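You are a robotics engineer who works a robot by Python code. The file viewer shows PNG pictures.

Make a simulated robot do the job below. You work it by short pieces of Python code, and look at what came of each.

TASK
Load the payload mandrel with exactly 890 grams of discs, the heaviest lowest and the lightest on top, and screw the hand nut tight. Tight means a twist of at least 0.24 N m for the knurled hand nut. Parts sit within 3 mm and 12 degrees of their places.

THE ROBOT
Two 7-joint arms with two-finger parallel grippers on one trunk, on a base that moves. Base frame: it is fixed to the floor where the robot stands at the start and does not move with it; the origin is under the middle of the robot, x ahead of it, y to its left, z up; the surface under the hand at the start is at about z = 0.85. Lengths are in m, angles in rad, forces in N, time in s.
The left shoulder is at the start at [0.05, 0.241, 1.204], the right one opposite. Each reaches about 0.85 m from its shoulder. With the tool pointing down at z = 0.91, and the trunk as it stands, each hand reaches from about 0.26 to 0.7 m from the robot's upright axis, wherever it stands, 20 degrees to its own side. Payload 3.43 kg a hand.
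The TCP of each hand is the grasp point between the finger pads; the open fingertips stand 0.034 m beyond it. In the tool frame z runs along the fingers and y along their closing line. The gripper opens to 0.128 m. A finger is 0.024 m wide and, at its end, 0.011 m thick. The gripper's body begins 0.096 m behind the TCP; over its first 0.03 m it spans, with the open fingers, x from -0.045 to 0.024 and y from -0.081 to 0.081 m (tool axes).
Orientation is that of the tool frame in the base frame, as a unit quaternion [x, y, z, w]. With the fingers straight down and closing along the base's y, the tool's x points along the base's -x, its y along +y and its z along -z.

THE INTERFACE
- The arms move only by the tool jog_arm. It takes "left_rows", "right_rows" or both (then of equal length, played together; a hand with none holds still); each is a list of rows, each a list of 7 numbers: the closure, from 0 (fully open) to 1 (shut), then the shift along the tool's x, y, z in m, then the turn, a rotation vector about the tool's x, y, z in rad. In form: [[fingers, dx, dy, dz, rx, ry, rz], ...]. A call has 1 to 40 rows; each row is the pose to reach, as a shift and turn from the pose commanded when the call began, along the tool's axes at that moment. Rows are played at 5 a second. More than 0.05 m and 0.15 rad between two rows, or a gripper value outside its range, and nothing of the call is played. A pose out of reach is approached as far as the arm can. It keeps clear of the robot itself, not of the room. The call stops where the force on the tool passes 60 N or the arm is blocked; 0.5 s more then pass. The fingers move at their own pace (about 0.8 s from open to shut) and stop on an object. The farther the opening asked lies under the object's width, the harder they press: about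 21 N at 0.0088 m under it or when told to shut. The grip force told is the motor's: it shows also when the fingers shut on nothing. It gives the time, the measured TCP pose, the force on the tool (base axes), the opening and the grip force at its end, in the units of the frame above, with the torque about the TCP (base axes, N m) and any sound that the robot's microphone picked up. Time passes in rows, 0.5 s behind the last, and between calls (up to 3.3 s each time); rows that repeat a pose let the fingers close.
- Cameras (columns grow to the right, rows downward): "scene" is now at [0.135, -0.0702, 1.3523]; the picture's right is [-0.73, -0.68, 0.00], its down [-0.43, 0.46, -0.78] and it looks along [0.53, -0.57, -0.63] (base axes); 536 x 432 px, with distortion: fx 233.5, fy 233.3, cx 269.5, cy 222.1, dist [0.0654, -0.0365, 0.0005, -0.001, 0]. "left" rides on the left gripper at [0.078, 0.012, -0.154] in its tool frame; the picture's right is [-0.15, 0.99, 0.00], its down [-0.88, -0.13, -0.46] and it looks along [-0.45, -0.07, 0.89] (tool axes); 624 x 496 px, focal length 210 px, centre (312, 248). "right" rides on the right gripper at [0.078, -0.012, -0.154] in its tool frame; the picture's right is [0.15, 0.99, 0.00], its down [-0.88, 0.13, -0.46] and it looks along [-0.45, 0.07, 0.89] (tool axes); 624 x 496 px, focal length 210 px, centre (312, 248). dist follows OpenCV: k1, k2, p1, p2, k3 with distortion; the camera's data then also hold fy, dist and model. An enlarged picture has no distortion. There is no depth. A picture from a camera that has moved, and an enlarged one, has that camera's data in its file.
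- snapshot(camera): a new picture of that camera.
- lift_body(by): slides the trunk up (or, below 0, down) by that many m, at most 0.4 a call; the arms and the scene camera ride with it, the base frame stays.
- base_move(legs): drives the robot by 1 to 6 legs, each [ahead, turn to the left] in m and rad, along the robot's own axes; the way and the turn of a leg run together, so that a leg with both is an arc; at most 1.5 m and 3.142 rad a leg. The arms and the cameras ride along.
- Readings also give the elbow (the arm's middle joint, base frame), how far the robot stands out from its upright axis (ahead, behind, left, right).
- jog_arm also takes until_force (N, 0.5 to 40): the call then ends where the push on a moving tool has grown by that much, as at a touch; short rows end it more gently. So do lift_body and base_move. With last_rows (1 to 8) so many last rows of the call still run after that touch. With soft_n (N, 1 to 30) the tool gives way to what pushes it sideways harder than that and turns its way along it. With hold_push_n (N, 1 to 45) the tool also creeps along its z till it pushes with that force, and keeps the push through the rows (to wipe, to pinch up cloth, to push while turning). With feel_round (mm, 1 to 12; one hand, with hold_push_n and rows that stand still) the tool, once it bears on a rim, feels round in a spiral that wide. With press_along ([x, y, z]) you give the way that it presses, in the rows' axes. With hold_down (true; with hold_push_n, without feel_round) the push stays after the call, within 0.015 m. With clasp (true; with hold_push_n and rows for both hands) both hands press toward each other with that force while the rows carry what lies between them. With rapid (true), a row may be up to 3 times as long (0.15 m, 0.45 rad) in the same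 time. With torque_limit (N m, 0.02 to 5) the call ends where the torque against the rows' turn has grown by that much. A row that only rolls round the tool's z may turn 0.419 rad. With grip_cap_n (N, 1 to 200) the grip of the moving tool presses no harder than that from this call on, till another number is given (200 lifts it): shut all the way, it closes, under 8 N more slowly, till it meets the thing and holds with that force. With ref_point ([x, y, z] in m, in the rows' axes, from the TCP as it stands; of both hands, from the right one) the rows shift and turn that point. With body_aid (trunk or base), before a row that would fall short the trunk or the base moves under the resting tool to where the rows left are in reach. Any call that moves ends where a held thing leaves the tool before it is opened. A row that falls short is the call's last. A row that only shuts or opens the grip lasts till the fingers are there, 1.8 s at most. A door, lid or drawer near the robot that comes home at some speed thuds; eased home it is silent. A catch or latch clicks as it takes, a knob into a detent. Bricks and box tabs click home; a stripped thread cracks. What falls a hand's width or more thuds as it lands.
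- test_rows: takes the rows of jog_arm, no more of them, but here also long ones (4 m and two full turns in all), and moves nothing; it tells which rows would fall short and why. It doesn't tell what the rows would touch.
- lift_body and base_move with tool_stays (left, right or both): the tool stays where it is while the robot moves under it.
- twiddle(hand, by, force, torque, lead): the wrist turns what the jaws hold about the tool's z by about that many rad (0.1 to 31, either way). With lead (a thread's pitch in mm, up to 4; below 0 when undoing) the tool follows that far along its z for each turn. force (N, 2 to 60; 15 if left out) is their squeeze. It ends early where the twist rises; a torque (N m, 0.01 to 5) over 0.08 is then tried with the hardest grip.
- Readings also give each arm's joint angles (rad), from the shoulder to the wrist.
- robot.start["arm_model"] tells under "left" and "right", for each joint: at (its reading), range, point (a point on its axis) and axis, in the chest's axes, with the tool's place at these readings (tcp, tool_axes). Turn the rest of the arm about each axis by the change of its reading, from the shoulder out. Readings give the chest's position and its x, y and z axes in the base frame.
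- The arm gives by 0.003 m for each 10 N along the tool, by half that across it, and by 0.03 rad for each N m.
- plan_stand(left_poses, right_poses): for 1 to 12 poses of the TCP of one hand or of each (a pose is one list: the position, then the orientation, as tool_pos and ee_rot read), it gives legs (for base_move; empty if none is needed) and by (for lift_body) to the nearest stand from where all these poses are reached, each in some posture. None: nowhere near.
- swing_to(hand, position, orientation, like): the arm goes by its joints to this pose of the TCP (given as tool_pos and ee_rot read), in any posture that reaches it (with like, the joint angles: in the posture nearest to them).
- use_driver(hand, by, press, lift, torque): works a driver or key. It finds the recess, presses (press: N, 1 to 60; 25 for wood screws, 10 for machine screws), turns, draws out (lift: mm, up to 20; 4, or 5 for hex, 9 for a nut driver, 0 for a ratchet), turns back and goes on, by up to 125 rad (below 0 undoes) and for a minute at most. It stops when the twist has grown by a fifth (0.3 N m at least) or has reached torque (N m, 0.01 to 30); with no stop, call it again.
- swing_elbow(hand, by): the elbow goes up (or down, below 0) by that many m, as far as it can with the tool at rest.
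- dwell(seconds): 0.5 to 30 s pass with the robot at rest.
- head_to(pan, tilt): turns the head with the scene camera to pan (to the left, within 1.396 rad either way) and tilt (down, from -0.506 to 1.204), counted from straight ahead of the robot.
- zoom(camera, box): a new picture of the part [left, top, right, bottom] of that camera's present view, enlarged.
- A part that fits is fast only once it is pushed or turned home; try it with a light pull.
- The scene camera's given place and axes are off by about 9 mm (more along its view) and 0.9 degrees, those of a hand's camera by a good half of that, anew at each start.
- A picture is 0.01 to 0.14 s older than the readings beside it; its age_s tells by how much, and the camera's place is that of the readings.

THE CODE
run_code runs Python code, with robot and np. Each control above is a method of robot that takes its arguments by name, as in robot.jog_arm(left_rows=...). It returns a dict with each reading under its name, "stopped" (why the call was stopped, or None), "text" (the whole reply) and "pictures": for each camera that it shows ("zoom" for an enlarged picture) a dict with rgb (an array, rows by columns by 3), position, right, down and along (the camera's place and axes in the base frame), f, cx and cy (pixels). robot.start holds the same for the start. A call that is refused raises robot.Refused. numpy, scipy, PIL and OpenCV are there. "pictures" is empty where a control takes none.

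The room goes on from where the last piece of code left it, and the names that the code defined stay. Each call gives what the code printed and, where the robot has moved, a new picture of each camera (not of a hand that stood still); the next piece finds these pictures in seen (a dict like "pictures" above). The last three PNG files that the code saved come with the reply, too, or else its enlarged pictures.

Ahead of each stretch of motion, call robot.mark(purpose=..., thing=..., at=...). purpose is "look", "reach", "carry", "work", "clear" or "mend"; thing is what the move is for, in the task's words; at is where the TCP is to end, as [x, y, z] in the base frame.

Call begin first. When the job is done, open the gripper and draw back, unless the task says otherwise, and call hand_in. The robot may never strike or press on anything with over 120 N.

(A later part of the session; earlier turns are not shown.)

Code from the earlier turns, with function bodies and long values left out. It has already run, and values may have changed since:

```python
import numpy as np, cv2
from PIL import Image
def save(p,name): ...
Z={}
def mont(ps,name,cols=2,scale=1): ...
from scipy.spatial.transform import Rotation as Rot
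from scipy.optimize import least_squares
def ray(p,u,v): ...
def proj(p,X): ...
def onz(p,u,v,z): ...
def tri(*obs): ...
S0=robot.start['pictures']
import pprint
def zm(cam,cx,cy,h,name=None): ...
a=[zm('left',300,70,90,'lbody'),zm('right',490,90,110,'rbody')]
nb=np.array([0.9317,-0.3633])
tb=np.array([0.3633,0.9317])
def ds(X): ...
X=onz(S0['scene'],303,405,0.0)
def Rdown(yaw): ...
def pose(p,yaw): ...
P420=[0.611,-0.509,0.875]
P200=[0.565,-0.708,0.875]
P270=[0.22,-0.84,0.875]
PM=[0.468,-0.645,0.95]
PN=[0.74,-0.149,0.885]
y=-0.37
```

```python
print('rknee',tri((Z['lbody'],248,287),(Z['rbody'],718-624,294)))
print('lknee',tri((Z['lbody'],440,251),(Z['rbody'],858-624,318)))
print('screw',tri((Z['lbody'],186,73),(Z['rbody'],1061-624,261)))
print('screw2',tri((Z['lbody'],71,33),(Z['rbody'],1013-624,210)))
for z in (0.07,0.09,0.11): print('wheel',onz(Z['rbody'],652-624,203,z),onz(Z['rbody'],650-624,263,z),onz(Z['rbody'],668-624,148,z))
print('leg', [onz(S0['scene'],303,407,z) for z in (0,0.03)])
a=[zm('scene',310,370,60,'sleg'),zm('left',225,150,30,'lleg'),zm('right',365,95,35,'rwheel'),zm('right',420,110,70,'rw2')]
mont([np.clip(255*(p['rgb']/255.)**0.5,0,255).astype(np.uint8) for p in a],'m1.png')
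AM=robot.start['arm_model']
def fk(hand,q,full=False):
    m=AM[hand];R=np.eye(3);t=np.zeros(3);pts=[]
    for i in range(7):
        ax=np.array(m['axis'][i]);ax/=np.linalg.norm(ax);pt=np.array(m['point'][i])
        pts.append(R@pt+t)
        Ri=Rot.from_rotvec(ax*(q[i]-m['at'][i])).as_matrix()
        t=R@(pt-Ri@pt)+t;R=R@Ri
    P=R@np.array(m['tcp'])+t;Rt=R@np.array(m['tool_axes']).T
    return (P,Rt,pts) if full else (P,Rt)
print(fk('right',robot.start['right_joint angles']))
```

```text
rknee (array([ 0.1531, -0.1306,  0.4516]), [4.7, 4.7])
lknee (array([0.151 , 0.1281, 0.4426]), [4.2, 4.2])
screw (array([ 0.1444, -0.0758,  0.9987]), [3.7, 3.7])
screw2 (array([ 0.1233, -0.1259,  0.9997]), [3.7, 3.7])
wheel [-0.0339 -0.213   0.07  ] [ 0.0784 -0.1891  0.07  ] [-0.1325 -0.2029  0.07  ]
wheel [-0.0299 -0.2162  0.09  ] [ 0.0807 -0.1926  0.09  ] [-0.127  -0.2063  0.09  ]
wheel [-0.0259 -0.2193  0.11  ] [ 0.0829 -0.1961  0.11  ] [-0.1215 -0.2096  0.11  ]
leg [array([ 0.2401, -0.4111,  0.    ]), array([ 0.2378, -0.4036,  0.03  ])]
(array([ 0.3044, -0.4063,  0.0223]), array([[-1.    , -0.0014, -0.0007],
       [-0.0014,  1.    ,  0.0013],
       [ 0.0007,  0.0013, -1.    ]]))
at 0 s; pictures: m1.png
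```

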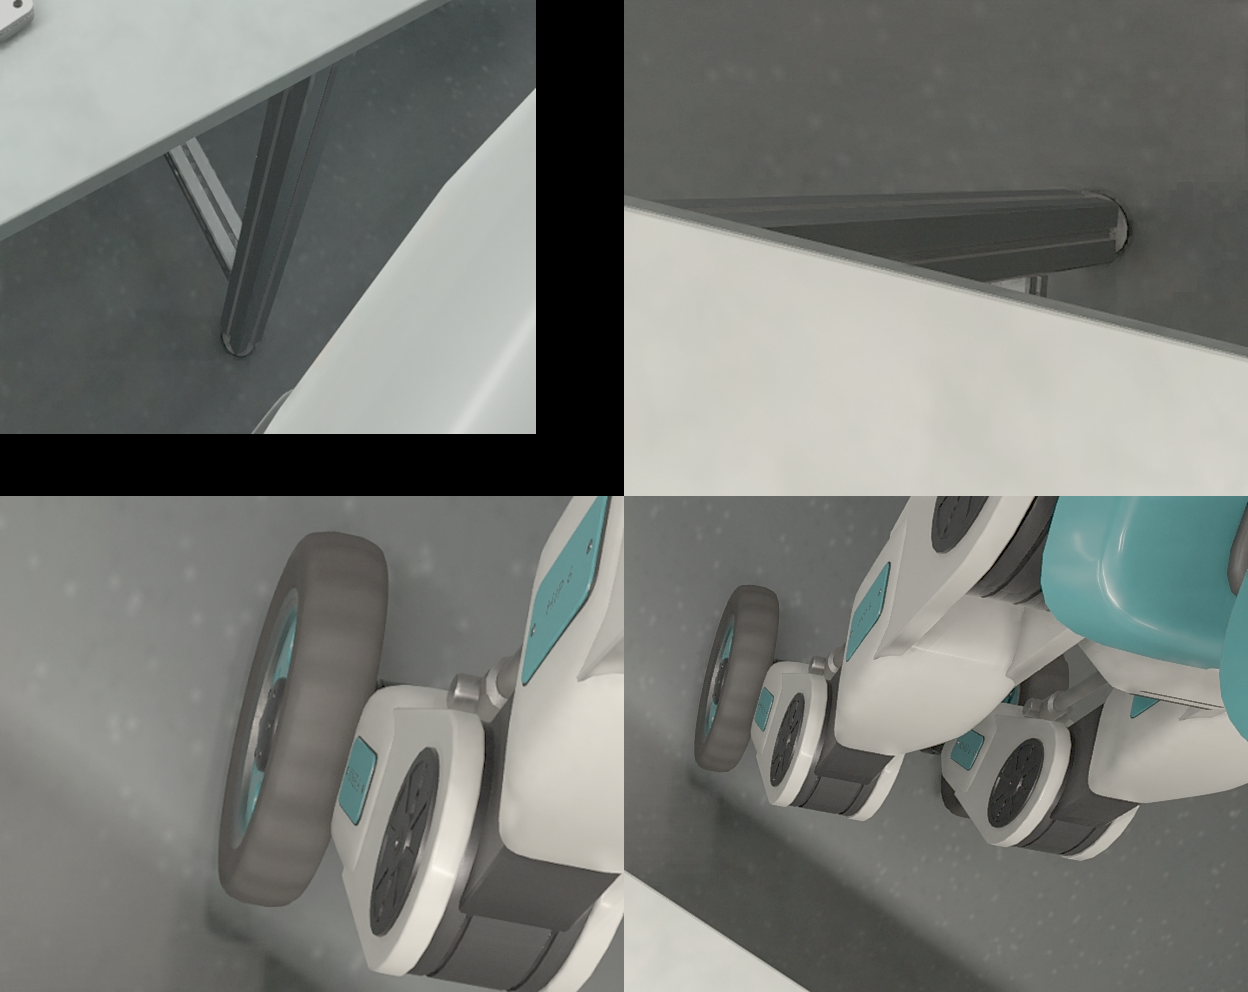

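```python
def flatdir(p,c,a,b,z):
    C=onz(p,*c,z);A=onz(p,*a,z);B=onz(p,*b,z)
    t=(B-A)[:2];n=np.array([t[1],-t[0]]);n/=np.linalg.norm(n)
    if n@((A+B)/2-C)[:2]<0:n=-n
    return np.degrees(np.arctan2(n[1],n[0])),np.linalg.norm(t),C
print('420',flatdir(Z['r420'],(314,271),(279,261),(321,244),0.864),flatdir(Z['l420'],(296,275),(260,277),(286,249),0.864))
print('270',flatdir(Z['rB'],(277,249),(236,194),(318,224),0.864))
print('200',flatdir(Z['l200'],(293,280),(325,271),(317,309),0.864))
def ik(hand,P,R,q0):
    lo,hi=np.array(AM[hand]['range']).T
    def f(q):
        p,r=fk(hand,q)
        return np.r_[(p-P)*10,Rot.from_matrix(r@R.T).as_rotvec(),0.003*(q-q0)]
    s=least_squares(f,np.clip(q0,lo+1e-3,hi-1e-3),bounds=(lo,hi))
    return s.x,np.linalg.norm(s.fun[:6])
def rel(stand,P,yaw,cz=1.2035):
    x,y,h=stand;Rz=Rot.from_euler('z',-h)
    return Rz.apply(np.array(P)-[x,y,cz]),(Rz*Rdown(yaw)).as_matrix()
q0=np.array(robot.start['right_joint angles'])
for stand in [(0.08,-0.10,0.4),(0.075,-0.11,0.5)]:
    print(stand)
    for nm,P in (('420',P420),('M',PM),('200',P200),('270',P270),('nut',PN)):
        q=q0.copy();out=[]
        for yaw in (0,-60,-120,-180,-240,-300):
            q,e=ik('right',*rel(stand,P,np.radians(yaw)),q);out.append((yaw,round(q[6],2),round(e,3)))
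            if yaw==-120: qq=q
        print(nm,qq.round(2),[(a,float(b),float(c)) for a,b,c in out])
```

```text
420 (np.float64(-146.6164895474958), np.float64(0.012861766627376852), array([ 0.612 , -0.5087,  0.864 ])) (np.float64(-145.5309318431548), np.float64(0.013557771721708975), array([ 0.6101, -0.5077,  0.864 ]))
270 (np.float64(169.26563615882324), np.float64(0.013563059621087883), array([ 0.2216, -0.8347,  0.864 ]))
200 (np.float64(49.57176874671273), np.float64(0.014266023328607685), array([ 0.5521, -0.6855,  0.864 ]))
(0.08, -0.1, 0.4)
420 [-0.39  2.01 -0.41  1.61 -1.04  0.8  -0.83] [(0, -2.82, 0.0), (-60, -1.8, 0.0), (-120, -0.83, 0.0), (-180, 0.01, 0.0), (-240, 0.75, 0.0), (-300, 1.47, 0.0)]
M [ 1.27  2.2  -1.53  1.74 -1.43  1.34 -1.11] [(0, -3.0, 0.137), (-60, -2.16, 0.0), (-120, -1.11, 0.0), (-180, -0.07, 0.0), (-240, 0.97, 0.0), (-300, 2.0, 0.0)]
200 [ 1.08  1.76 -1.59  1.1  -1.24  1.17 -1.38] [(0, -3.0, 0.261), (-60, -2.42, 0.0), (-120, -1.38, 0.0), (-180, -0.33, 0.0), (-240, 0.71, 0.0), (-300, 1.75, 0.0)]
270 [-1.15  1.66 -1.57  1.07 -1.81 -1.23 -0.01] [(0, -2.11, 0.0), (-60, -1.06, 0.0), (-120, -0.01, 0.0), (-180, 1.04, 0.0), (-240, 2.08, 0.0), (-300, 3.0, 0.075)]
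nut [-1.15  2.57  0.52  1.38 -0.97  0.71 -0.24] [(0, -2.33, 0.246), (-60, -1.28, 0.246), (-120, -0.24, 0.246), (-180, 0.81, 0.246), (-240, 1.86, 0.246), (-300, 2.91, 0.246)]
(0.075, -0.11, 0.5)
420 [-0.44  2.2  -0.69  1.66 -0.56  0.58 -1.14] [(0, -2.88, 0.0), (-60, -1.94, 0.0), (-120, -1.14, 0.0), (-180, -0.42, 0.0), (-240, 0.29, 0.0), (-300, 1.07, 0.0)]
M [ 1.25  2.33 -1.59  1.76 -1.4   1.29 -1.14] [(0, -3.0, 0.154), (-60, -2.18, 0.0), (-120, -1.14, 0.0), (-180, -0.11, 0.0), (-240, 0.91, 0.0), (-300, 1.9, 0.0)]
200 [ 1.18  1.89 -1.75  1.14 -1.2   1.14 -1.39] [(0, -3.0, 0.266), (-60, -2.43, 0.0), (-120, -1.39, 0.0), (-180, -0.36, 0.0), (-240, 0.67, 0.0), (-300, 1.69, 0.0)]
270 [ 0.68  2.12 -2.57  1.24 -2.86 -0.67  0.36] [(0, -1.74, 0.135), (-60, -0.69, 0.134), (-120, 0.36, 0.134), (-180, 1.41, 0.134), (-240, 2.06, 0.0), (-300, 3.0, 0.065)]
nut [ 0.87  0.46 -0.35  1.15 -2.55  1.91 -0.44] [(0, -2.39, 0.0), (-60, -1.4, 0.0), (-120, -0.44, 0.0), (-180, 0.48, 0.0), (-240, 1.49, 0.0), (-300, 2.54, 0.0)]
at 0 s; pictures: none, as the robot has not moved
```

```python
ST=robot.start
def cur(hand='right',s=None):
    s=s or ST
    return np.array(s[hand+'_tool_pos']),Rot.from_quat(s[hand+'_ee_rot'])
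def row(P0,R0,P,R,g):
    return [float(g)]+list(map(float,R0.inv().apply(np.array(P)-P0)))+list(map(float,(R0.inv()*R).as_rotvec()))
def test_path(stand,wps,dz=0):
    P0,R0=cur()
    rows=[]
    for P,yaw in wps:
        p,r=rel(stand,P,np.radians(yaw),cz=0)
        rows.append(row(P0,R0,p+[0,0,dz],Rot.from_matrix(r),0))
    return robot.test_rows(right_rows=rows)
up=lambda P,z:[P[0],P[1],z]
for stand in [(0.075,-0.15,0.26),(0.08,-0.10,0.4),(0.085,-0.125,0.15),(0.075,-0.11,0.5)]:
    wps=[(up(P420,1.05),-60),(P420,-90),(up(P420,1.02),-90),(up(PM,1.02),-60),(up(PM,0.92),-60),(up(PM,1.02),-60),(up(P270,1.02),-140),(P270,-140),(up(P270,1.02),-140),(up(PM,1.02),-60),(up(PM,0.94),-60),(up(PM,1.02),-60),(up(P200,1.02),-150),(P200,-200),(up(P200,1.02),-200),(up(PM,1.02),-100),(up(PN,1.1),-90),(PN,-90)]
    try:
        r=test_path(stand,wps);print(stand,r['text'])
    except robot.Refused as e: print(stand,e)
print(r.keys())
```

```text
(0.075, -0.15, 0.26) right hand would fall short: row 14, 15, 16 (row 14: joint 7 at its end (1 is at the shoulder); short by 0.08 m and 3.002 rad; another posture of the arm reaches the last pose; with body_aid the robot looks for a place from which the rows are in reach)
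(0.08, -0.1, 0.4) right hand would fall short: row 14, 15, 16 (row 14: joint 7 at its end (1 is at the shoulder); short by 0.086 m and 3.211 rad; another posture of the arm reaches the last pose; with body_aid the robot looks for a place from which the rows are in reach)
(0.085, -0.125, 0.15) right hand would fall short: row 14, 15, 16, 17, 18 (row 14: joint 7 at its end (1 is at the shoulder); short by 0.082 m and 3.072 rad; another posture of the arm reaches the last pose; with body_aid the robot looks for a place from which the rows are in reach)
(0.075, -0.11, 0.5) right hand would fall short: row 14, 16, 17, 18 (row 14: joint 7 at its end (1 is at the shoulder); short by 0.086 m and 3.211 rad; another posture of the arm reaches the last pose; with body_aid the robot looks for a place from which the rows are in reach)
dict_keys(['stopped', 'text', 'right hand would fall short', 'pictures'])
at 0 s; pictures: scene
```

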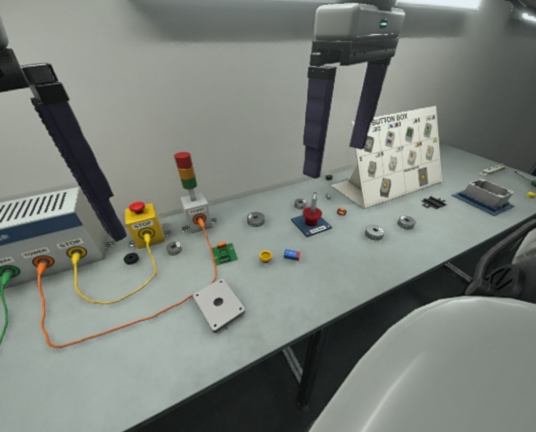

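```python
def test_path(stand,wps,dz=0):
    P0,R0=cur()
    rows=[]
    for P,yaw in wps:
        p,r=rel(stand,P,np.radians(yaw),cz=0)
        rw=row(P0,R0,p+[0,0,dz],Rot.from_matrix(r),0)
        rw[4:]=[0,0,-(np.radians(yaw)-stand[2])]
        rows.append(rw)
    return robot.test_rows(right_rows=rows)
P200=[0.555,-0.69,0.875]
for stand in [(0.075,-0.15,0.26),(0.08,-0.10,0.4),(0.085,-0.125,0.15),(0.08,-0.12,0.33),(0.085,-0.11,0.25)]:
  for nm,wps in dict(a=[(up(P420,1.05),-100),(P420,-100),(up(P420,1.02),-100),(up(PM,1.02),-60),(up(PM,0.92),-60),(up(PM,1.02),-60),(up(P270,1.02),-146),(P270,-146),(up(P270,1.02),-146),(up(PM,1.02),-60),(up(PM,0.94),-60),(up(PM,1.02),-60),(up(P200,1.02),-50),(P200,-50),(up(P200,1.02),-50),(up(PM,1.02),-205),(up(PM,0.96),-205),(up(PM,1.05),-205)],
     b=[(up(P420,1.05),-100),(up(PM,1.05),-205),(up(PN,1.1),-120),(PN,-120),(up(PN,1.1),-120),(up(PM,1.05),-120),(up(PM,0.98),-120)]).items():
    try:
        r=test_path(stand,wps);print(stand,nm,r['text'])
    except robot.Refused as e: print(stand,e)
```

```text
(0.075, -0.15, 0.26) a every row is in reach
(0.075, -0.15, 0.26) b right hand would fall short: row 3, 4, 5, 6 (row 3: joint 1, 2 at its end (1 is at the shoulder); short by 0.111 m and 0.279 rad; another posture of the arm reaches the last pose; with body_aid the robot looks for a place from which the rows are in reach)
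(0.08, -0.1, 0.4) a every row is in reach
(0.08, -0.1, 0.4) b right hand would fall short: row 3, 4, 5, 6 (row 3: joint 1, 2 at its end (1 is at the shoulder); short by 0.004 m and 0.0 rad; another posture of the arm reaches the last pose; with body_aid the robot looks for a place from which the rows are in reach)
(0.085, -0.125, 0.15) a every row is in reach
(0.085, -0.125, 0.15) b right hand would fall short: row 3, 4, 5, 6 (row 3: joint 1, 2 at its end (1 is at the shoulder); short by 0.143 m and 0.367 rad; another posture of the arm reaches the last pose; with body_aid the robot looks for a place from which the rows are in reach)
(0.08, -0.12, 0.33) a every row is in reach
(0.08, -0.12, 0.33) b right hand would fall short: row 3, 4, 5, 6 (row 3: joint 1, 2 at its end (1 is at the shoulder); short by 0.051 m and 0.122 rad; another posture of the arm reaches the last pose; with body_aid the robot looks for a place from which the rows are in reach)
(0.085, -0.11, 0.25) a every row is in reach
(0.085, -0.11, 0.25) b right hand would fall short: row 3, 4, 5, 6 (row 3: joint 1, 2 at its end (1 is at the shoulder); short by 0.082 m and 0.209 rad; another posture of the arm reaches the last pose; with body_aid the robot looks for a place from which the rows are in reach)
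at 0 s; pictures: scene
```

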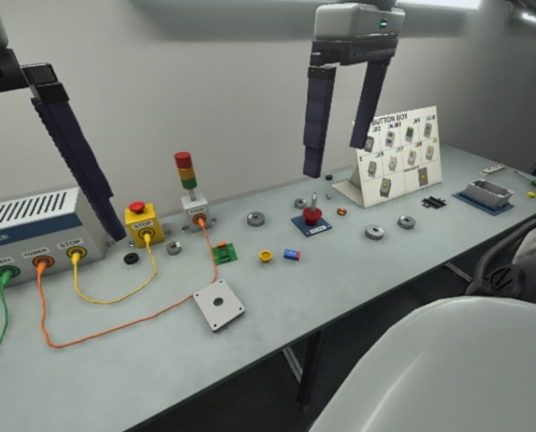

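```python
LOG=[]
def upd(r):
    global ST
    ST=r;LOG.append({k:v for k,v in r.items() if k!='pictures'});return r
def brief(r=None,hand='right'):
    r=r or ST
    R=Rot.from_quat(r[hand+'_ee_rot']).as_matrix()
    yaw=np.degrees(np.arctan2(-R[1,0],-R[0,0]))
    print('t',r['clock'],'stop:',r['stopped'],'| P',np.array(r[hand+'_tool_pos']),'yaw %.1f'%yaw,'zaxis',R[:,2].round(3),'F',r[hand+'_contact_force'],'T',r[hand+'_ft_torque'],'w',r[hand+'_gripper_width'],'g',r[hand+'_grip_force'],'q',r[hand+'_joint angles'],'base',r['robot x, y, heading'],'chest',r['chest position'])
robot.mark(purpose='reach',thing='420 g disc (drive to the stand at the bench)',at=[0.51,-0.37,1.226])
r=upd(robot.base_move(legs=[[0,-0.92],[0.132,0]]));print(r['text'])
S1=r['pictures'];R1=r
```

```text
clock: 4.0
left_tool_pos: [0.2802, -0.4209, 1.231]
left_ee_rot: [0.446, 0.895, 0.0, -0.001]
left_contact_force: [-0.3, 0.3, 0.4]
left_ft_torque: [0.02, 0.05, -0.02]
left_gripper_width: 0.1281
left_grip_force: 0.2
left_joint angles: [2.152, 0.089, -1.433, 1.379, -1.018, 1.84, -1.735]
left_elbow: [0.4633, -0.2006, 1.3769]
right_tool_pos: [-0.0615, -0.593, 1.2266]
right_ee_rot: [0.445, 0.895, 0.001, -0.001]
right_contact_force: [-0.3, -0.3, 0.0]
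right_ft_torque: [0.04, 0.0, 0.04]
right_gripper_width: 0.1281
right_grip_force: 0.1
right_joint angles: [0.162, 2.054, 0.367, 1.85, -0.927, 1.895, -2.7]
right_elbow: [-0.3028, -0.4501, 1.3555]
trunk travel left (down, up): [-0.375, 0.026]
robot x, y, heading: [0.0796, -0.102, -0.917]
stands out: [0.417, 0.28, 0.309, 0.584]
chest position: [0.0795, -0.1059, 1.2038]
chest axes: [[0.6026, -0.7981, -0.0009], [0.7981, 0.6026, 0.0], [0.0005, -0.0007, 1.0]]
head pan, tilt: [-0.824, 0.681]
at 4 s; pictures: scene, right, left
```

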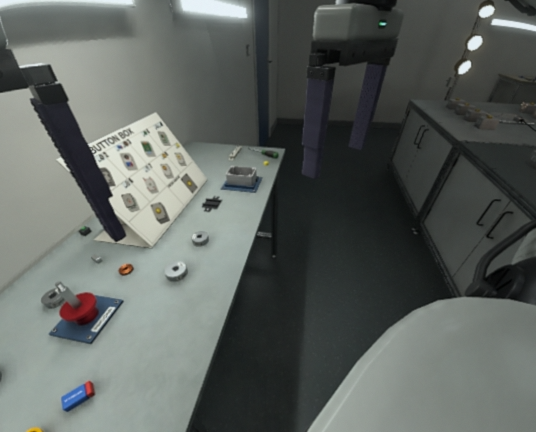

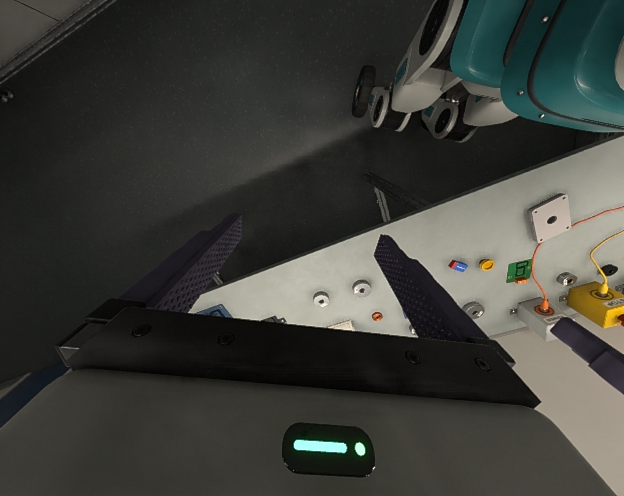

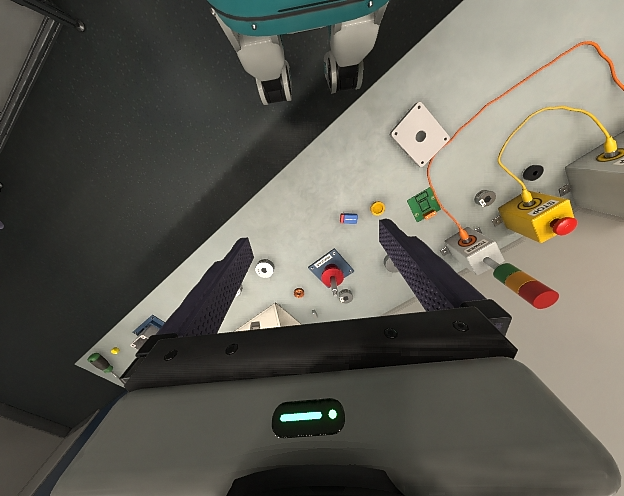

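```python
def zat(cam,X,h,name=None,pics=None):
    p=(pics or seen)[cam];u,v=proj(p,X)[0]
    return zm(cam,u,v,h,name)
MT=np.array([0.468,-0.645,0.955])
a=[zat('left',[0.468,-0.645,0.92],22,'l1man'),zat('scene',[0.468,-0.645,0.92],30,'s1man'),zat('left',[0.74,-0.149,0.86],14,'l1nut'),zat('right',[0.22,-0.84,0.86],14,'r1_270')]
mont(a,'m1.png')
a=[zat('scene',[0.22,-0.84,0.86],16,'s1_270'),zat('left',[0.555,-0.69,0.86],14,'l1_200'),zat('left',[0.76,-0.18,0.9],60,'l1stop'),zat('right',[0.61,-0.51,0.86],18,'r1_420')]
mont(a,'m2.png')
```

```text
at 4 s; pictures: m1.png, m2.png
```

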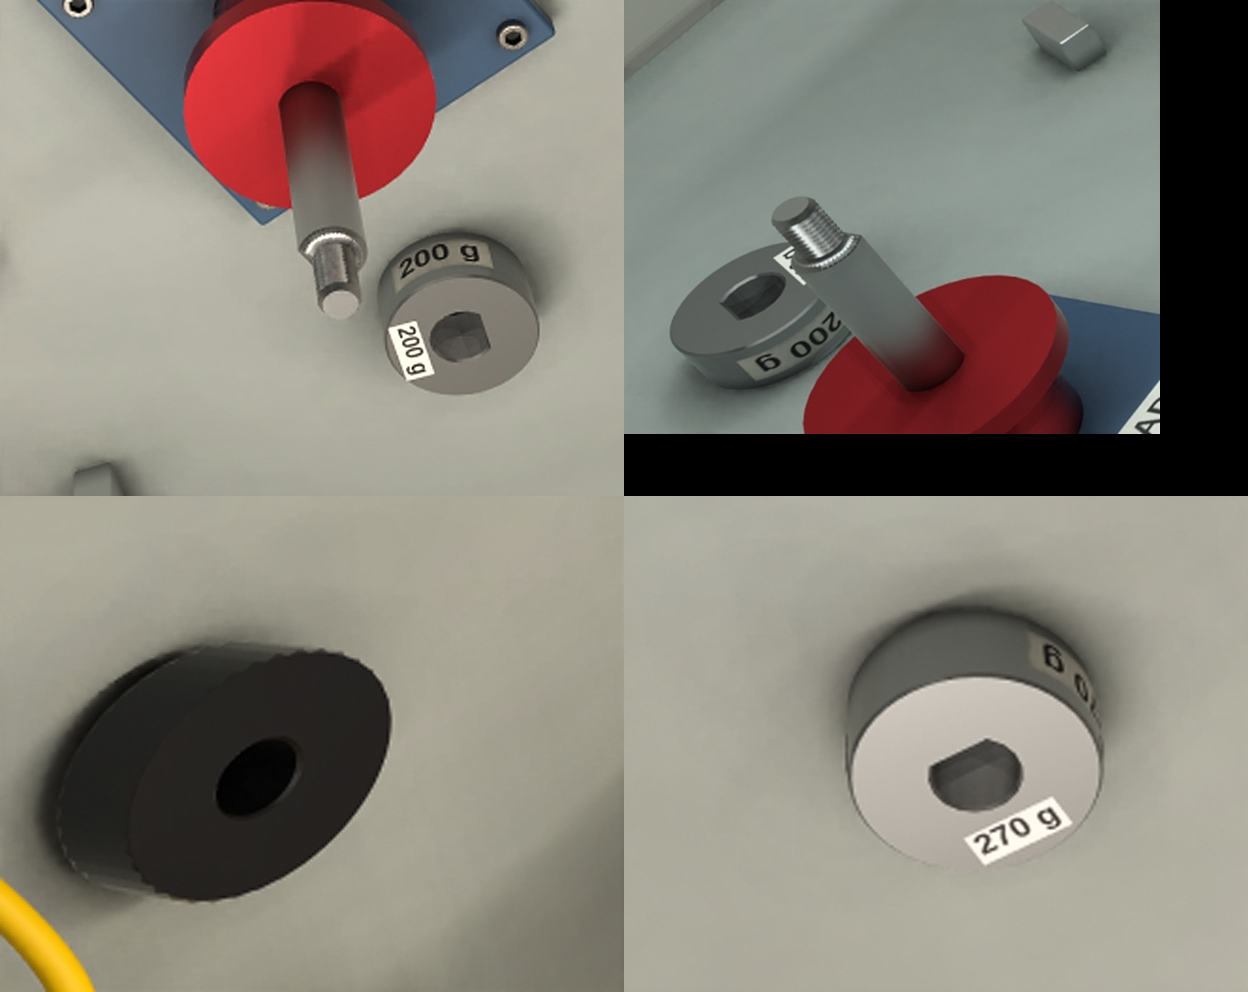

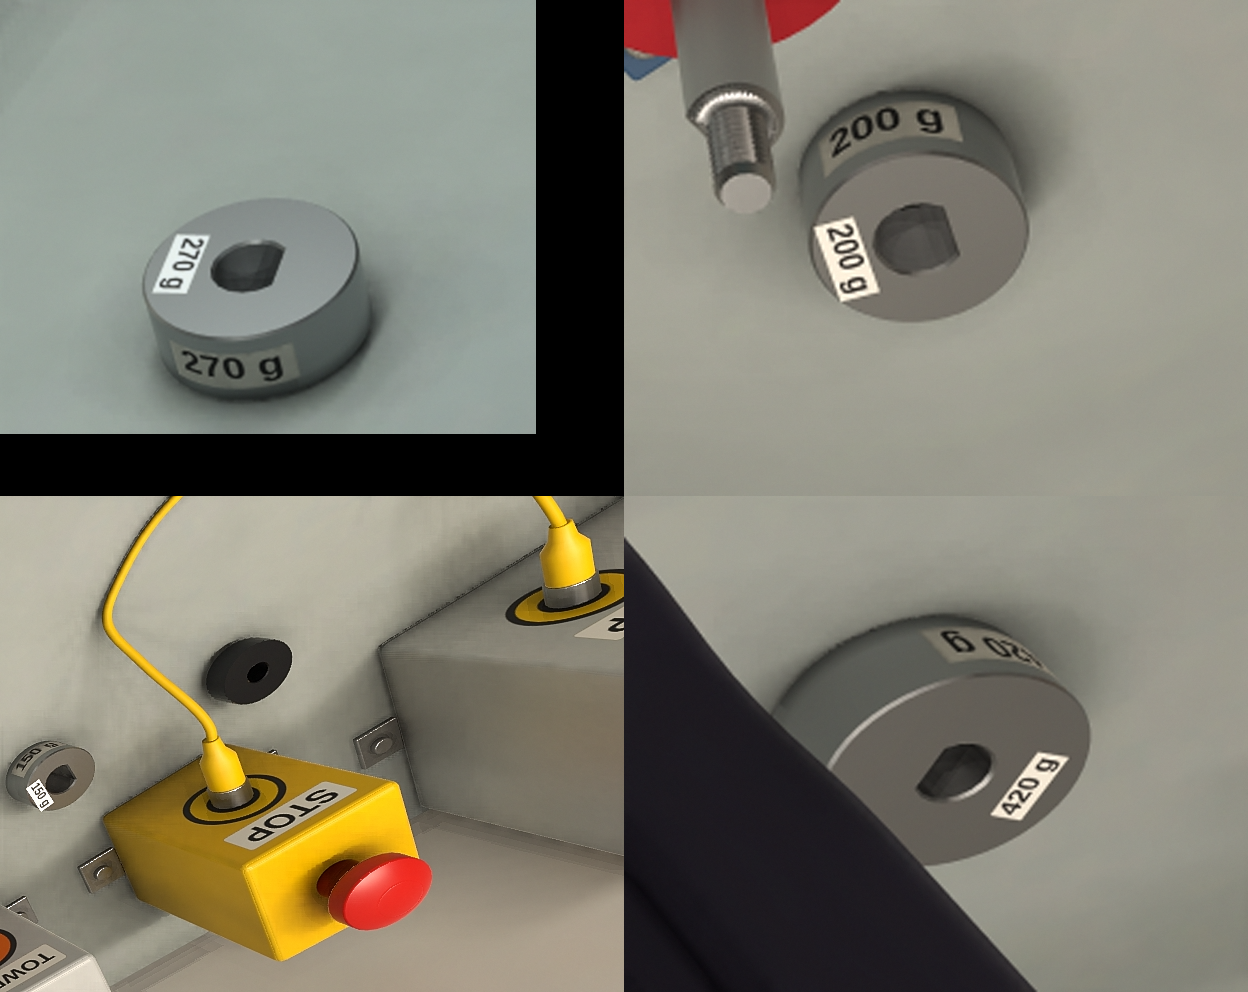

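```python
p=Z['l1man']
X=tri((Z['l1man'],340,304),(Z['ltop'],261,274));print('top l-l',X)
print(tri((Z['l1man'],340,304),(Z['ltop'],261,274),(Z['s1man'],793-624,209),(Z['stop'],270,148)))
a=zat('left',X[0]-[0,0,0.012],7,'l1top')
b=zat('scene',tri((Z['s1man'],793-624,209),(Z['stop'],270,148))[0]-[0,0,0.012],10,'s1top')
mont([a,b],'m1.png',scale=1.3)
print('flat',flatdir(p,(332,252),(298,251),(316,268),0.935))
print('200',tri((Z['l200'],293,280),(Z['l1_200'],918-624,239)),flatdir(Z['l1_200'],(294,239),(321,209),(335,254),0.864))
print('270',tri((Z['rB'],277,249),(Z['r1_270'],976-624,774-496)),flatdir(Z['r1_270'],(352,278),(306,271),(363,242),0.864))
print('420',tri((Z['r420'],314,271),(Z['r1_420'],956-624,772-496)))
print('nut',tri((Z['lnut'],318,276),(Z['l1nut'],258,777-496)))
```

```text
top l-l (array([ 0.4612, -0.6278,  0.9644]), [1.2, 1.2])
(array([ 0.4579, -0.6208,  0.9667]), [4.1, 3.8, 8.3, 5.0])
flat (np.float64(-109.71102871951597), np.float64(0.006786228479546981), array([ 0.4653, -0.6342,  0.935 ]))
200 (array([ 0.5534, -0.6917,  0.8582]), [1.5, 1.5]) (np.float64(46.53568531588045), np.float64(0.01191448981130224), array([ 0.5482, -0.6872,  0.864 ]))
270 (array([ 0.2221, -0.8307,  0.8718]), [1.9, 1.9]) (np.float64(169.00965596782777), np.float64(0.013349490691679082), array([ 0.2285, -0.8373,  0.864 ]))
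420 (array([ 0.6106, -0.5097,  0.867 ]), [1.6, 1.6])
nut (array([ 0.7482, -0.1523,  0.8515]), [2.1, 2.1])
at 4 s; pictures: m1.png
```

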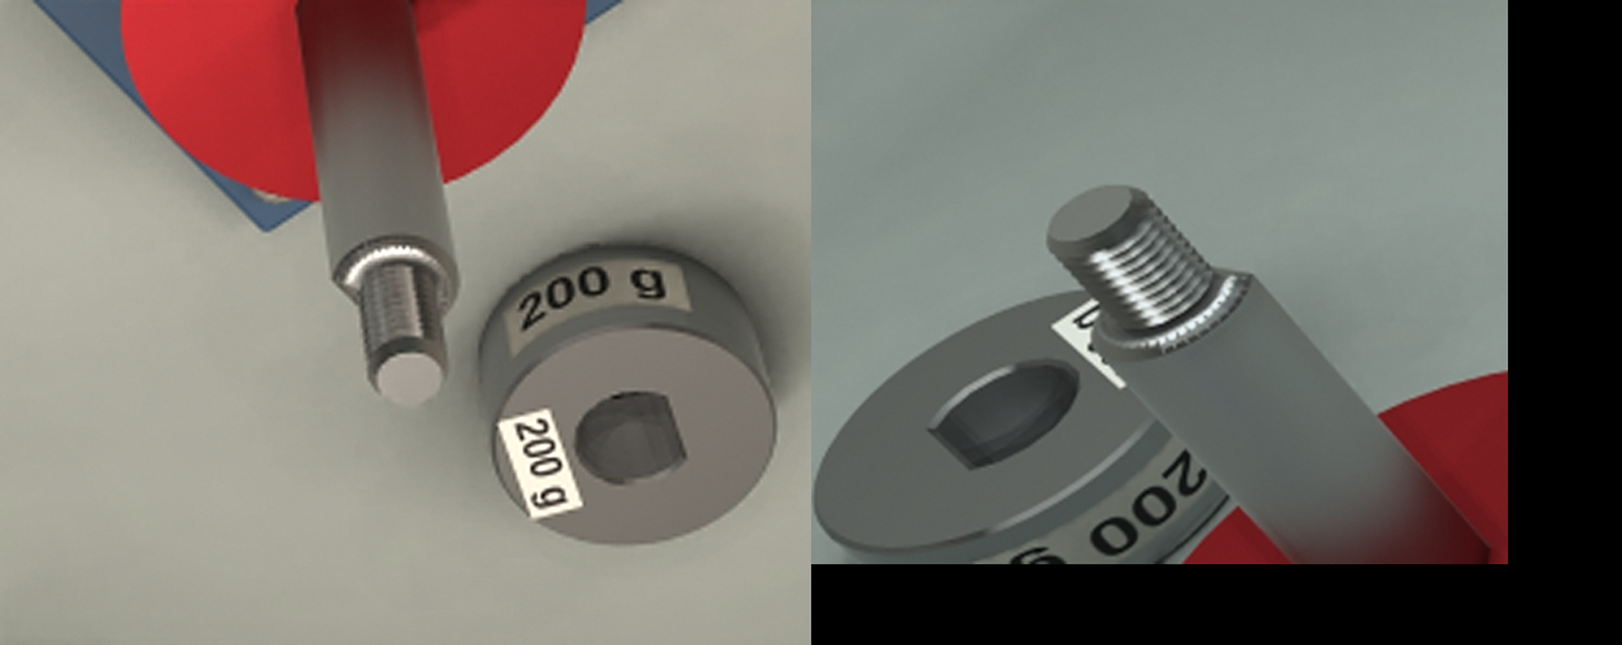

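```python
r=upd(robot.base_move(legs=[[0,1.297]]));print(r['text'])
S2=r['pictures'];R2=r
```

```text
clock: 7.7
left_tool_pos: [0.4284, 0.021, 1.2297]
left_ee_rot: [-0.212, 0.977, 0.0, 0.0]
left_contact_force: [-0.3, -0.4, 0.2]
left_ft_torque: [0.03, -0.03, 0.02]
left_gripper_width: 0.1281
left_grip_force: 0.1
left_joint angles: [2.152, 0.089, -1.431, 1.377, -1.019, 1.84, -1.735]
left_elbow: [0.2554, 0.2508, 1.3748]
right_tool_pos: [0.5253, -0.3468, 1.2263]
right_ee_rot: [-0.212, 0.977, 0.0, 0.0]
right_contact_force: [-0.6, -0.5, 0.4]
right_ft_torque: [0.0, 0.0, 0.02]
right_gripper_width: 0.1281
right_grip_force: 0.1
right_joint angles: [0.161, 2.054, 0.367, 1.85, -0.927, 1.895, -2.7]
right_elbow: [0.3331, -0.5513, 1.3553]
trunk travel left (down, up): [-0.375, 0.026]
robot x, y, heading: [0.0785, -0.1043, 0.43]
stands out: [0.416, 0.28, 0.309, 0.584]
chest position: [0.0791, -0.1056, 1.2038]
chest axes: [[0.9096, 0.4154, 0.0001], [-0.4154, 0.9096, 0.0002], [0.0, -0.0002, 1.0]]
head pan, tilt: [-0.824, 0.681]
at 8 s; pictures: scene, right, left
```

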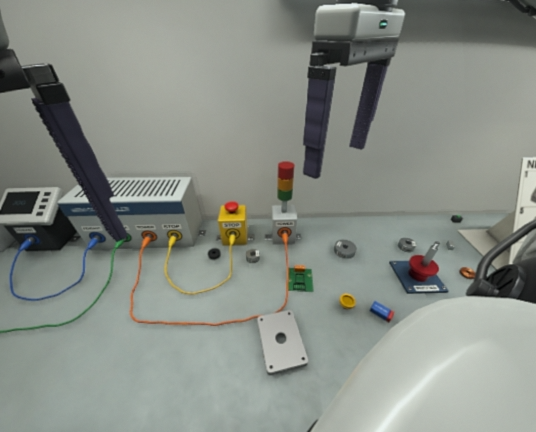

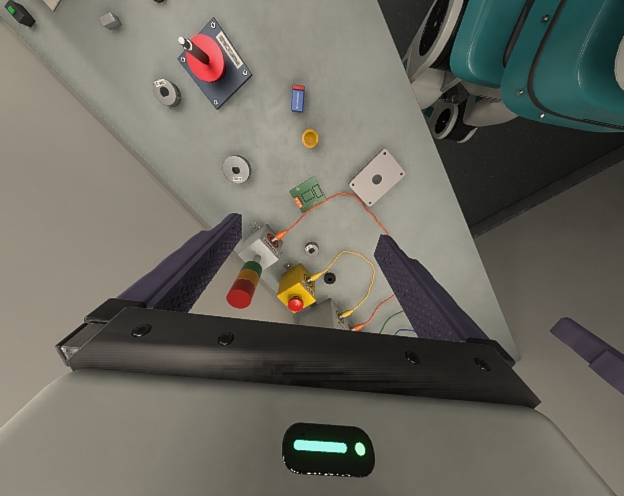

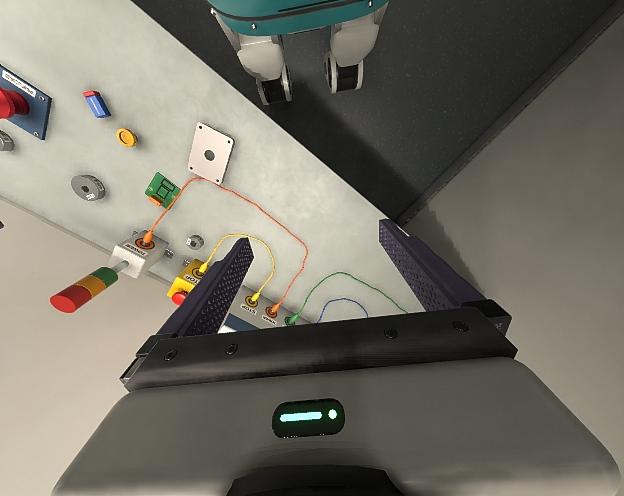

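```python
a=[zat('right',[0.466,-0.64,0.95],10,'r2top'),zat('right',[0.466,-0.64,0.85],48,'r2man'),zat('right',[0.611,-0.509,0.864],18,'r2_420'),zat('right',[0.552,-0.688,0.864],18,'r2_200')]
mont(a,'m1.png')
a=[zat('right',[0.742,-0.15,0.862],10,'r2nut'),zat('left',[0.611,-0.509,0.864],20,'l2_420'),zat('scene',[0.466,-0.64,0.89],32,'s2man'),zat('scene',[0.611,-0.509,0.864],14,'s2_420')]
mont(a,'m2.png')
a=[zat('scene',[0.742,-0.15,0.862],12,'s2nut'),zat('scene',[0.552,-0.688,0.864],14,'s2_200'),zat('scene',[0.466,-0.64,0.95],12,'s2top'),zat('scene',[0.76,-0.17,0.88],45,'s2stop')]
mont(a,'m3.png')
```

```text
at 8 s; pictures: m1.png, m2.png, m3.png
```

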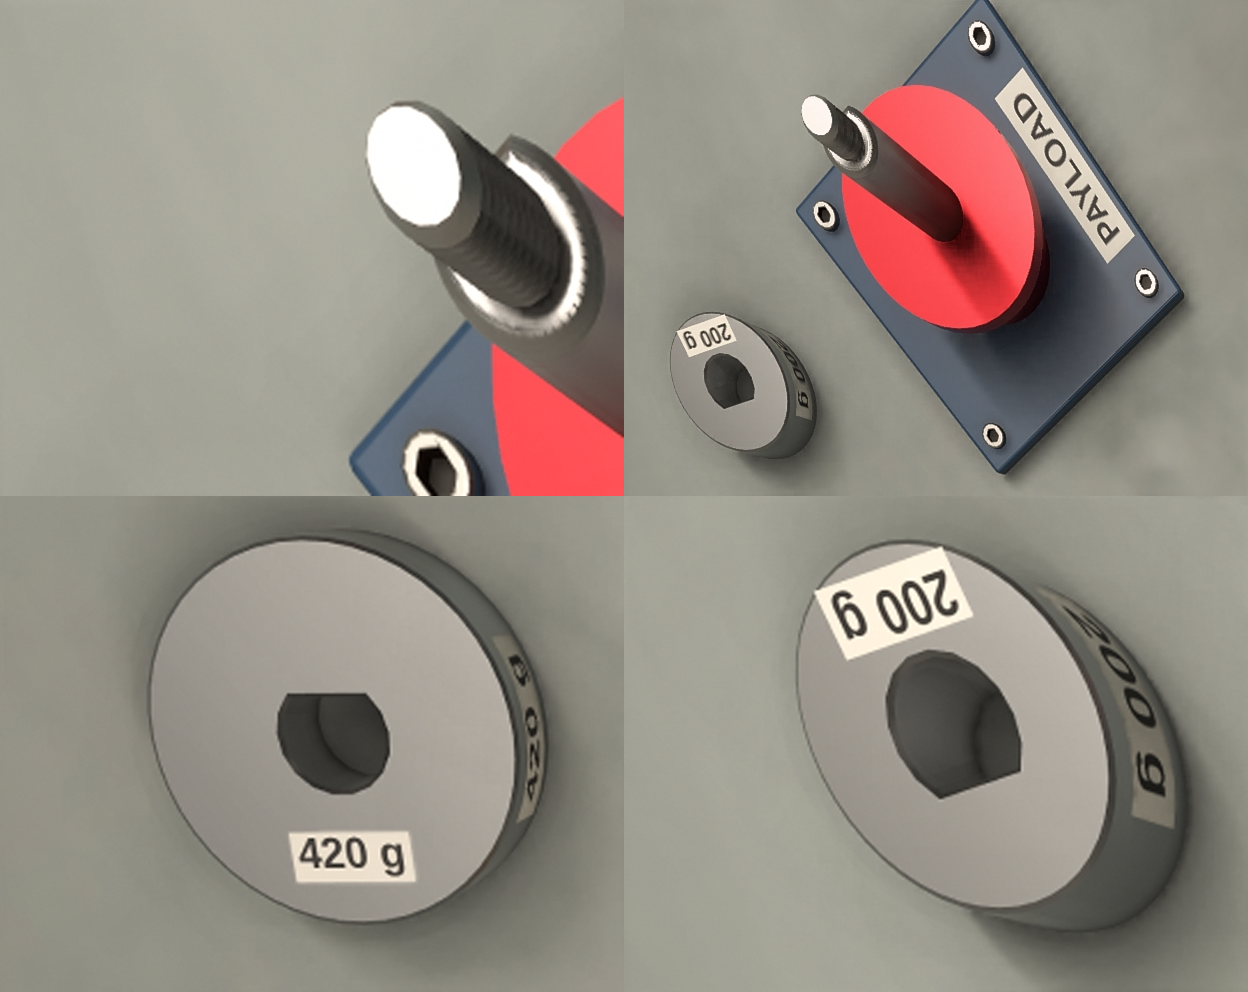

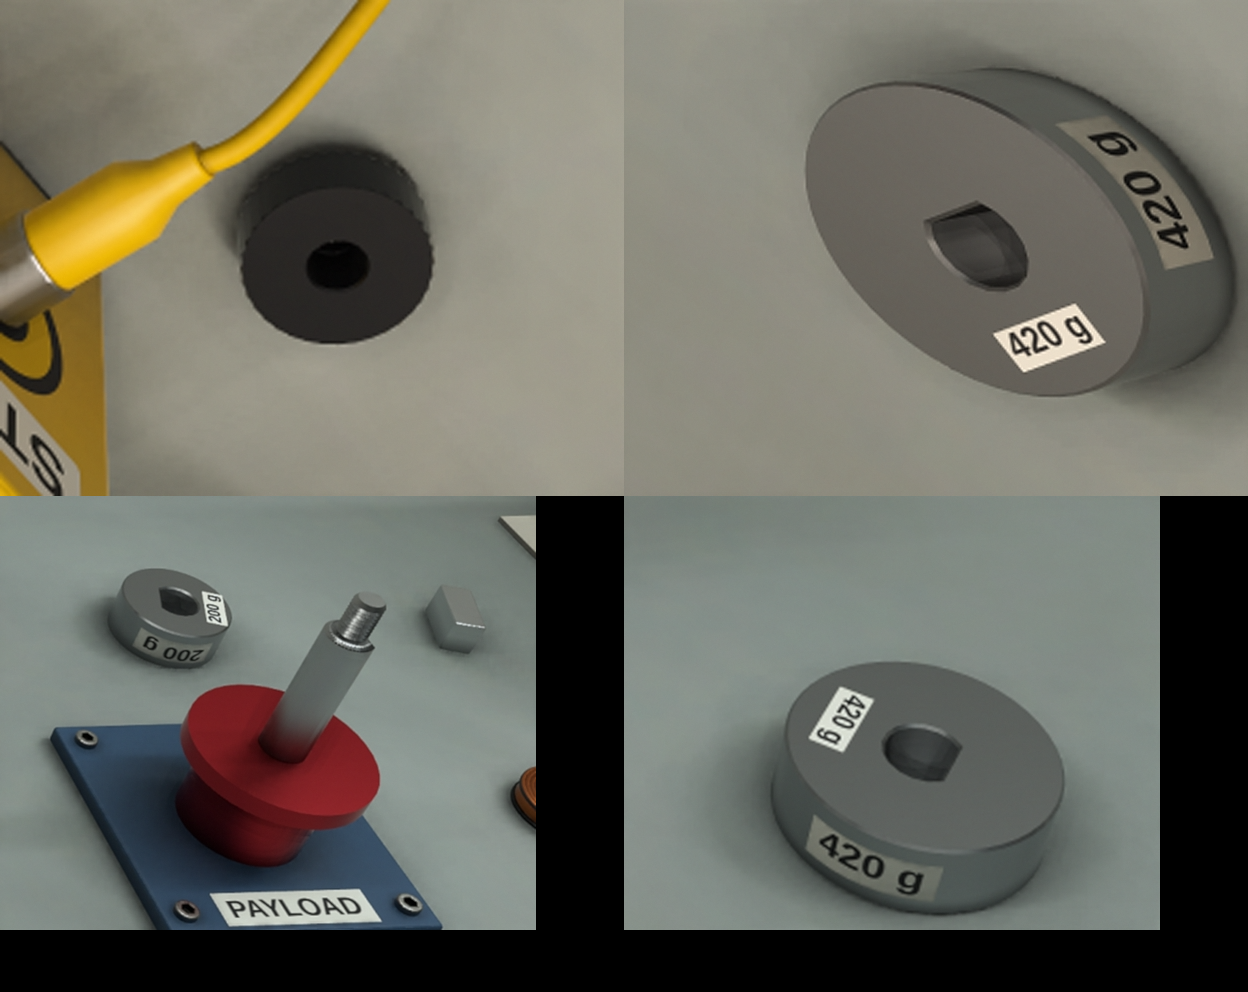

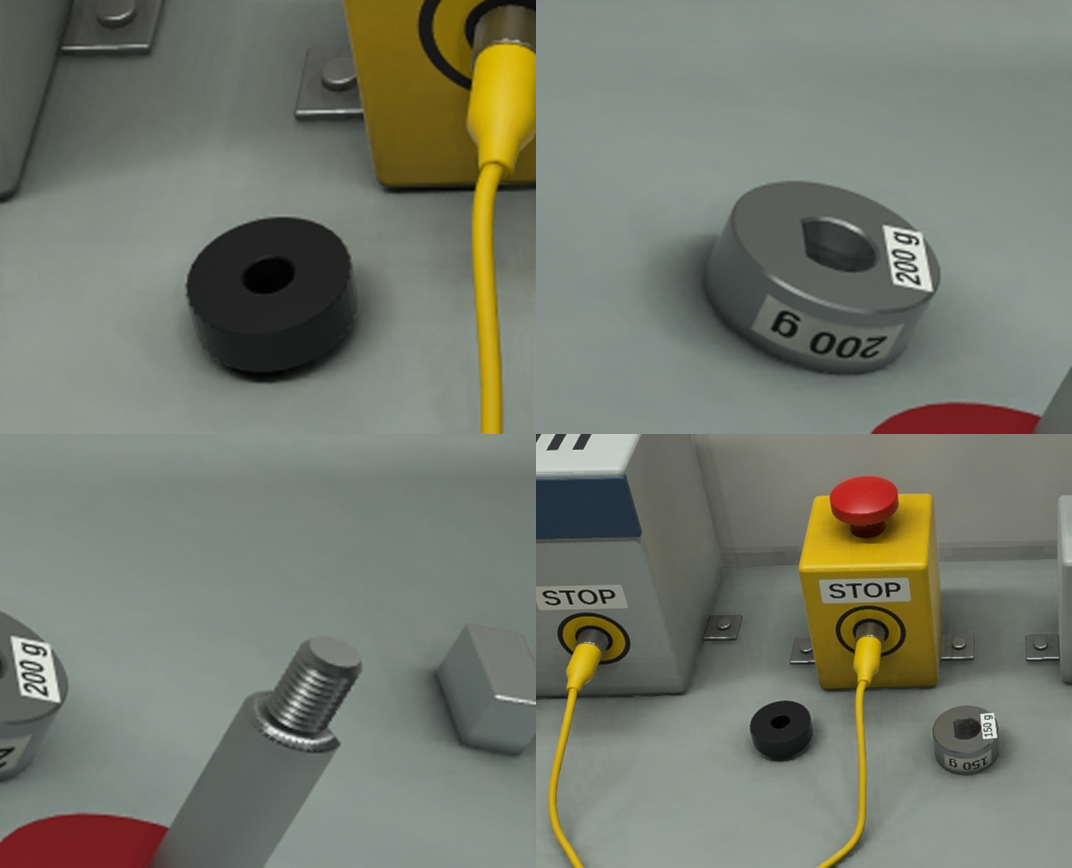

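```python
OBS=[]
def ob(pt,*l):
    for nm,u,v in l: OBS.append((pt,nm,u,v))
ob('420',('s420',265,198),('r420',314,269),('l420',295,274),('r1_420',332,276),('r2_420',332.5,234.5),('l2_420',352.5,238.5),('s2_420',301,261))
ob('200',('s200',273,193),('l200',294.5,279.5),('l1_200',295.5,237.5),('r2_200',330.5,229),('s2_200',299.5,247.5))
ob('270',('sB',285,197.5),('rB',278,245),('r1_270',352.5,276.5),('s1_270',251.5,267.5))
ob('nut',('snut',263,204),('lnut',318,276),('rnut',323,285),('l1nut',259,281),('r2nut',337,265),('s2nut',269,274))
ob('top',('stop',270,148),('ltop',261,274),('l1man',340,304),('s1man',169,209),('r2top',414,165),('s2top',331,218))
ob('A',('sman',405,334),('rman',249,114),('l1man',78,5),('r2man',357,37),('s2man',409,407))
ob('B',('sman',224,398),('rman',507,244),('r2man',522,282),('s2man',187,413))
ob('C',('sman',107,273),('l1man',513,37),('r2man',370,436),('s2man',86,242))
CAL={c:np.zeros(6) for c in 'slr'};SHOT={}
def skey(nm): return (nm[0],)+tuple(np.round(Z[nm]['position'],4))+tuple(np.round(Z[nm]['right'],3))
def corr(p,c,extra=None):
    R=np.c_[p['right'],p['down'],p['along']]
    U,_,Vt=np.linalg.svd(R);R=U@Vt
    d=np.array(c,float)+(0 if extra is None else extra)
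    R2=R@Rot.from_rotvec(d[3:]).as_matrix()
    q=dict(p);q['position']=p['position']+R@d[:3];q['right'],q['down'],q['along']=R2.T
    return q
def C(nm,shot=True): return corr(Z[nm],CAL[nm[0]],SHOT.get(skey(nm)) if shot else None)
PTS={}
EXTRA=[]
def bundle(verbose=True):
    names=sorted({o[0] for o in OBS});shots=sorted({skey(o[1]) for o in OBS})
    X0=[PTS[n] if n in PTS else tri(*[(Z[o[1]],o[2],o[3]) for o in OBS if o[0]==n])[0] for n in names]
    x0=np.r_[CAL['s'],CAL['l'],CAL['r'],np.ravel(X0),np.zeros(6*len(shots))]
    pr={'s':np.r_[.005,.005,.008,[.009]*3],'l':np.r_[.003,.003,.004,[.005]*3],'r':np.r_[.003,.003,.004,[.005]*3]}
    sp={'s':np.r_[[.001]*3,[.0015]*3],'l':np.r_[[.0004]*3,[.0015]*3],'r':np.r_[[.0004]*3,[.0015]*3]}
    def un(x):
        cal={c:x[6*i:6*i+6] for i,c in enumerate('slr')}
        P={n:x[18+3*i:21+3*i] for i,n in enumerate(names)};o=18+3*len(names)
        sh={s:x[o+6*i:o+6*i+6] for i,s in enumerate(shots)}
        return cal,P,sh
    keys=[skey(o[1]) for o in OBS]
    def f(x):
        cal,P,sh=un(x);res=[];cache={}
        for (pt,nm,u,v),k in zip(OBS,keys):
            if nm not in cache: cache[nm]=corr(Z[nm],cal[nm[0]],sh[k])
            sg=max(1.2,Z[nm]['f']/210*0.15)
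            res.append((proj(cache[nm],P[pt])[0]-[u,v])/sg)
        for c in 'slr': res.append(cal[c]/pr[c])
        for s in shots: res.append(sh[s]/sp[s[0]])
        for e in EXTRA: res.append(np.atleast_1d(e(P,cal)))
        return np.concatenate(res)
    s=least_squares(f,x0,x_scale=0.001)
    cal,P,sh=un(s.x);CAL.update(cal);PTS.update(P);SHOT.update(sh)
    cov=np.linalg.inv(s.jac.T@s.jac);sd=np.sqrt(np.diag(cov))
    if verbose:
        print('cost',2*s.cost,'n',len(s.fun)-len(x0))
        for i,c in enumerate('slr'): print(c,cal[c],'+-',sd[6*i:6*i+6])
        for i,n in enumerate(names): print(n,P[n],'+-',sd[18+3*i:21+3*i])
        for k,o in enumerate(OBS):
            e=s.fun[2*k:2*k+2]
            if np.abs(e).max()>2: print('big',o,e)
        print('shots max',np.abs(np.array(list(sh.values()))).max(0))
bundle()
```

```text
cost 26.25664255037512 n 58
s [-0.0037 -0.0048  0.0065  0.0022  0.0036  0.0086] +- [0.0017 0.0023 0.0019 0.0024 0.0031 0.0021]
l [-0.0024 -0.0024 -0.007   0.0035  0.0026 -0.0013] +- [0.0013 0.0018 0.0024 0.0022 0.0019 0.0025]
r [-0.0019 -0.0025  0.0041  0.0045  0.0058 -0.0014] +- [0.0021 0.0018 0.0024 0.002  0.0023 0.0026]
200 [ 0.5451 -0.682   0.8674] +- [0.0028 0.0032 0.0037]
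270 [ 0.2207 -0.8267  0.8672] +- [0.0022 0.0036 0.0038]
420 [ 0.6021 -0.5055  0.8672] +- [0.0027 0.0025 0.0035]
A [ 0.4004 -0.6423  0.8583] +- [0.0022 0.0028 0.0036]
B [ 0.4302 -0.5655  0.8588] +- [0.0022 0.0025 0.0036]
C [ 0.5068 -0.5951  0.859 ] +- [0.0025 0.0027 0.0037]
nut [ 0.734  -0.1487  0.8644] +- [0.0032 0.0019 0.0036]
top [ 0.4539 -0.6193  0.9729] +- [0.0023 0.0026 0.0032]
shots max [0.0001 0.0002 0.0003 0.0014 0.001  0.0004]
at 8 s; pictures: none, as the robot has not moved
```

```python
def circ(c,r,n=90,a0=0,a1=2*np.pi):
    a=np.linspace(a0,a1,n);return np.array(c)+np.c_[r*np.cos(a),r*np.sin(a),0*a]
def dshape(c,r,dfl,phi):
    h=np.arccos(dfl/r);P=circ(c,r,60,np.radians(phi)+h,np.radians(phi)+2*np.pi-h);return np.vstack([P,P[:1]])
def overlay(nm,curves,p=None,sc=1,gamma=1):
    p=p or C(nm);im=p['rgb']
    if gamma!=1: im=np.clip(255*(im/255.)**gamma,0,255).astype(np.uint8)
    im=cv2.resize(im,None,fx=sc,fy=sc,interpolation=cv2.INTER_CUBIC).copy()
    for k,cv in enumerate(curves):
        uv=(proj(p,cv)+0.5)*sc-0.5
        cv2.polylines(im,[np.round(uv*16).astype(np.int32)],False,[(0,255,0),(255,255,0),(0,255,255),(255,0,255)][k%4],1,cv2.LINE_AA,4)
    return im
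def rad(nm,c,pts):
    return [round(float(np.linalg.norm((onz(C(nm),u,v,c[2])-c)[:2]))*1000,2) for u,v in pts]
print('420',rad('r2_420',PTS['420'],[(149,205),(516,262),(303,41),(362,428)]),'bore',rad('r2_420',PTS['420'],[(277,230),(390,243),(342,298),(326,197)]))
print('200',rad('r2_200',PTS['200'],[(172,180),(489,290),(275,44),(390,414)]),'bore',rad('r2_200',PTS['200'],[(262,205),(397,255),(310,154),(357,289)]))
print('270',rad('r1_270',PTS['270'],[(227,275),(478,275),(352,179),(352,374)]))
print('nut',rad('r2nut',PTS['nut'],[(241,268),(434,262),(337,187),(335,344)]),rad('r2nut',PTS['nut'],[(305,265),(370,265)]))
print('flats',flatdir(C('r2_420'),(332,235),(287,197),(366,197),0.867)[:2],flatdir(C('r2_200'),(330,229),(317,302),(397,274),0.867)[:2],flatdir(C('r1_270'),(352,278),(306,271),(363,242),0.867)[:2],flatdir(C('rB'),(277,249),(236,194),(318,224),0.867)[:2])
M=PTS['top'].copy()
def mand(M,zs=0.956,zf=0.895,rs=0.008,df=0.006,phi=-111.3):
    return [circ(M,0.004),circ(M-[0,0,0.001],0.005),dshape([M[0],M[1],zs],rs,df,phi),dshape([M[0],M[1],zf],rs,df,phi),circ([M[0],M[1],zf],0.033)]
mont([overlay(n,mand(M)) for n in ('r2top','s2top','l1man','s2man')],'m1.png')
def disc(c,r,h): return [circ(c,r),circ(c-[0,0,h],r)]
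mont([overlay('l2_420',disc(PTS['420'],0.03,0.02)),overlay('s2_420',disc(PTS['420'],0.03,0.02)),overlay('s2_200',disc(PTS['200'],0.0215,0.02)),overlay('s2nut',disc(PTS['nut'],0.016,0.012)+[circ(PTS['nut']-[0,0,0.017],0.011)],gamma=0.5)],'m2.png')
```

```text
420 [29.84, 29.96, 29.48, 30.95] bore [9.14, 9.31, 9.88, 5.95]
200 [21.48, 21.53, 21.09, 22.01] bore [9.38, 8.92, 8.69, 7.12]
270 [24.48, 24.32, 23.84, 24.88]
nut [17.45, 18.18, 17.12, 18.07] [5.63, 6.38]
flats (np.float64(-146.7738632179276), np.float64(0.01297737348271559)) (np.float64(48.1280871933343), np.float64(0.012929527626221996)) (np.float64(168.96917920071004), np.float64(0.0130481797442302)) (np.float64(169.4757326368025), np.float64(0.013284142015226421))
at 8 s; pictures: m1.png, m2.png
```

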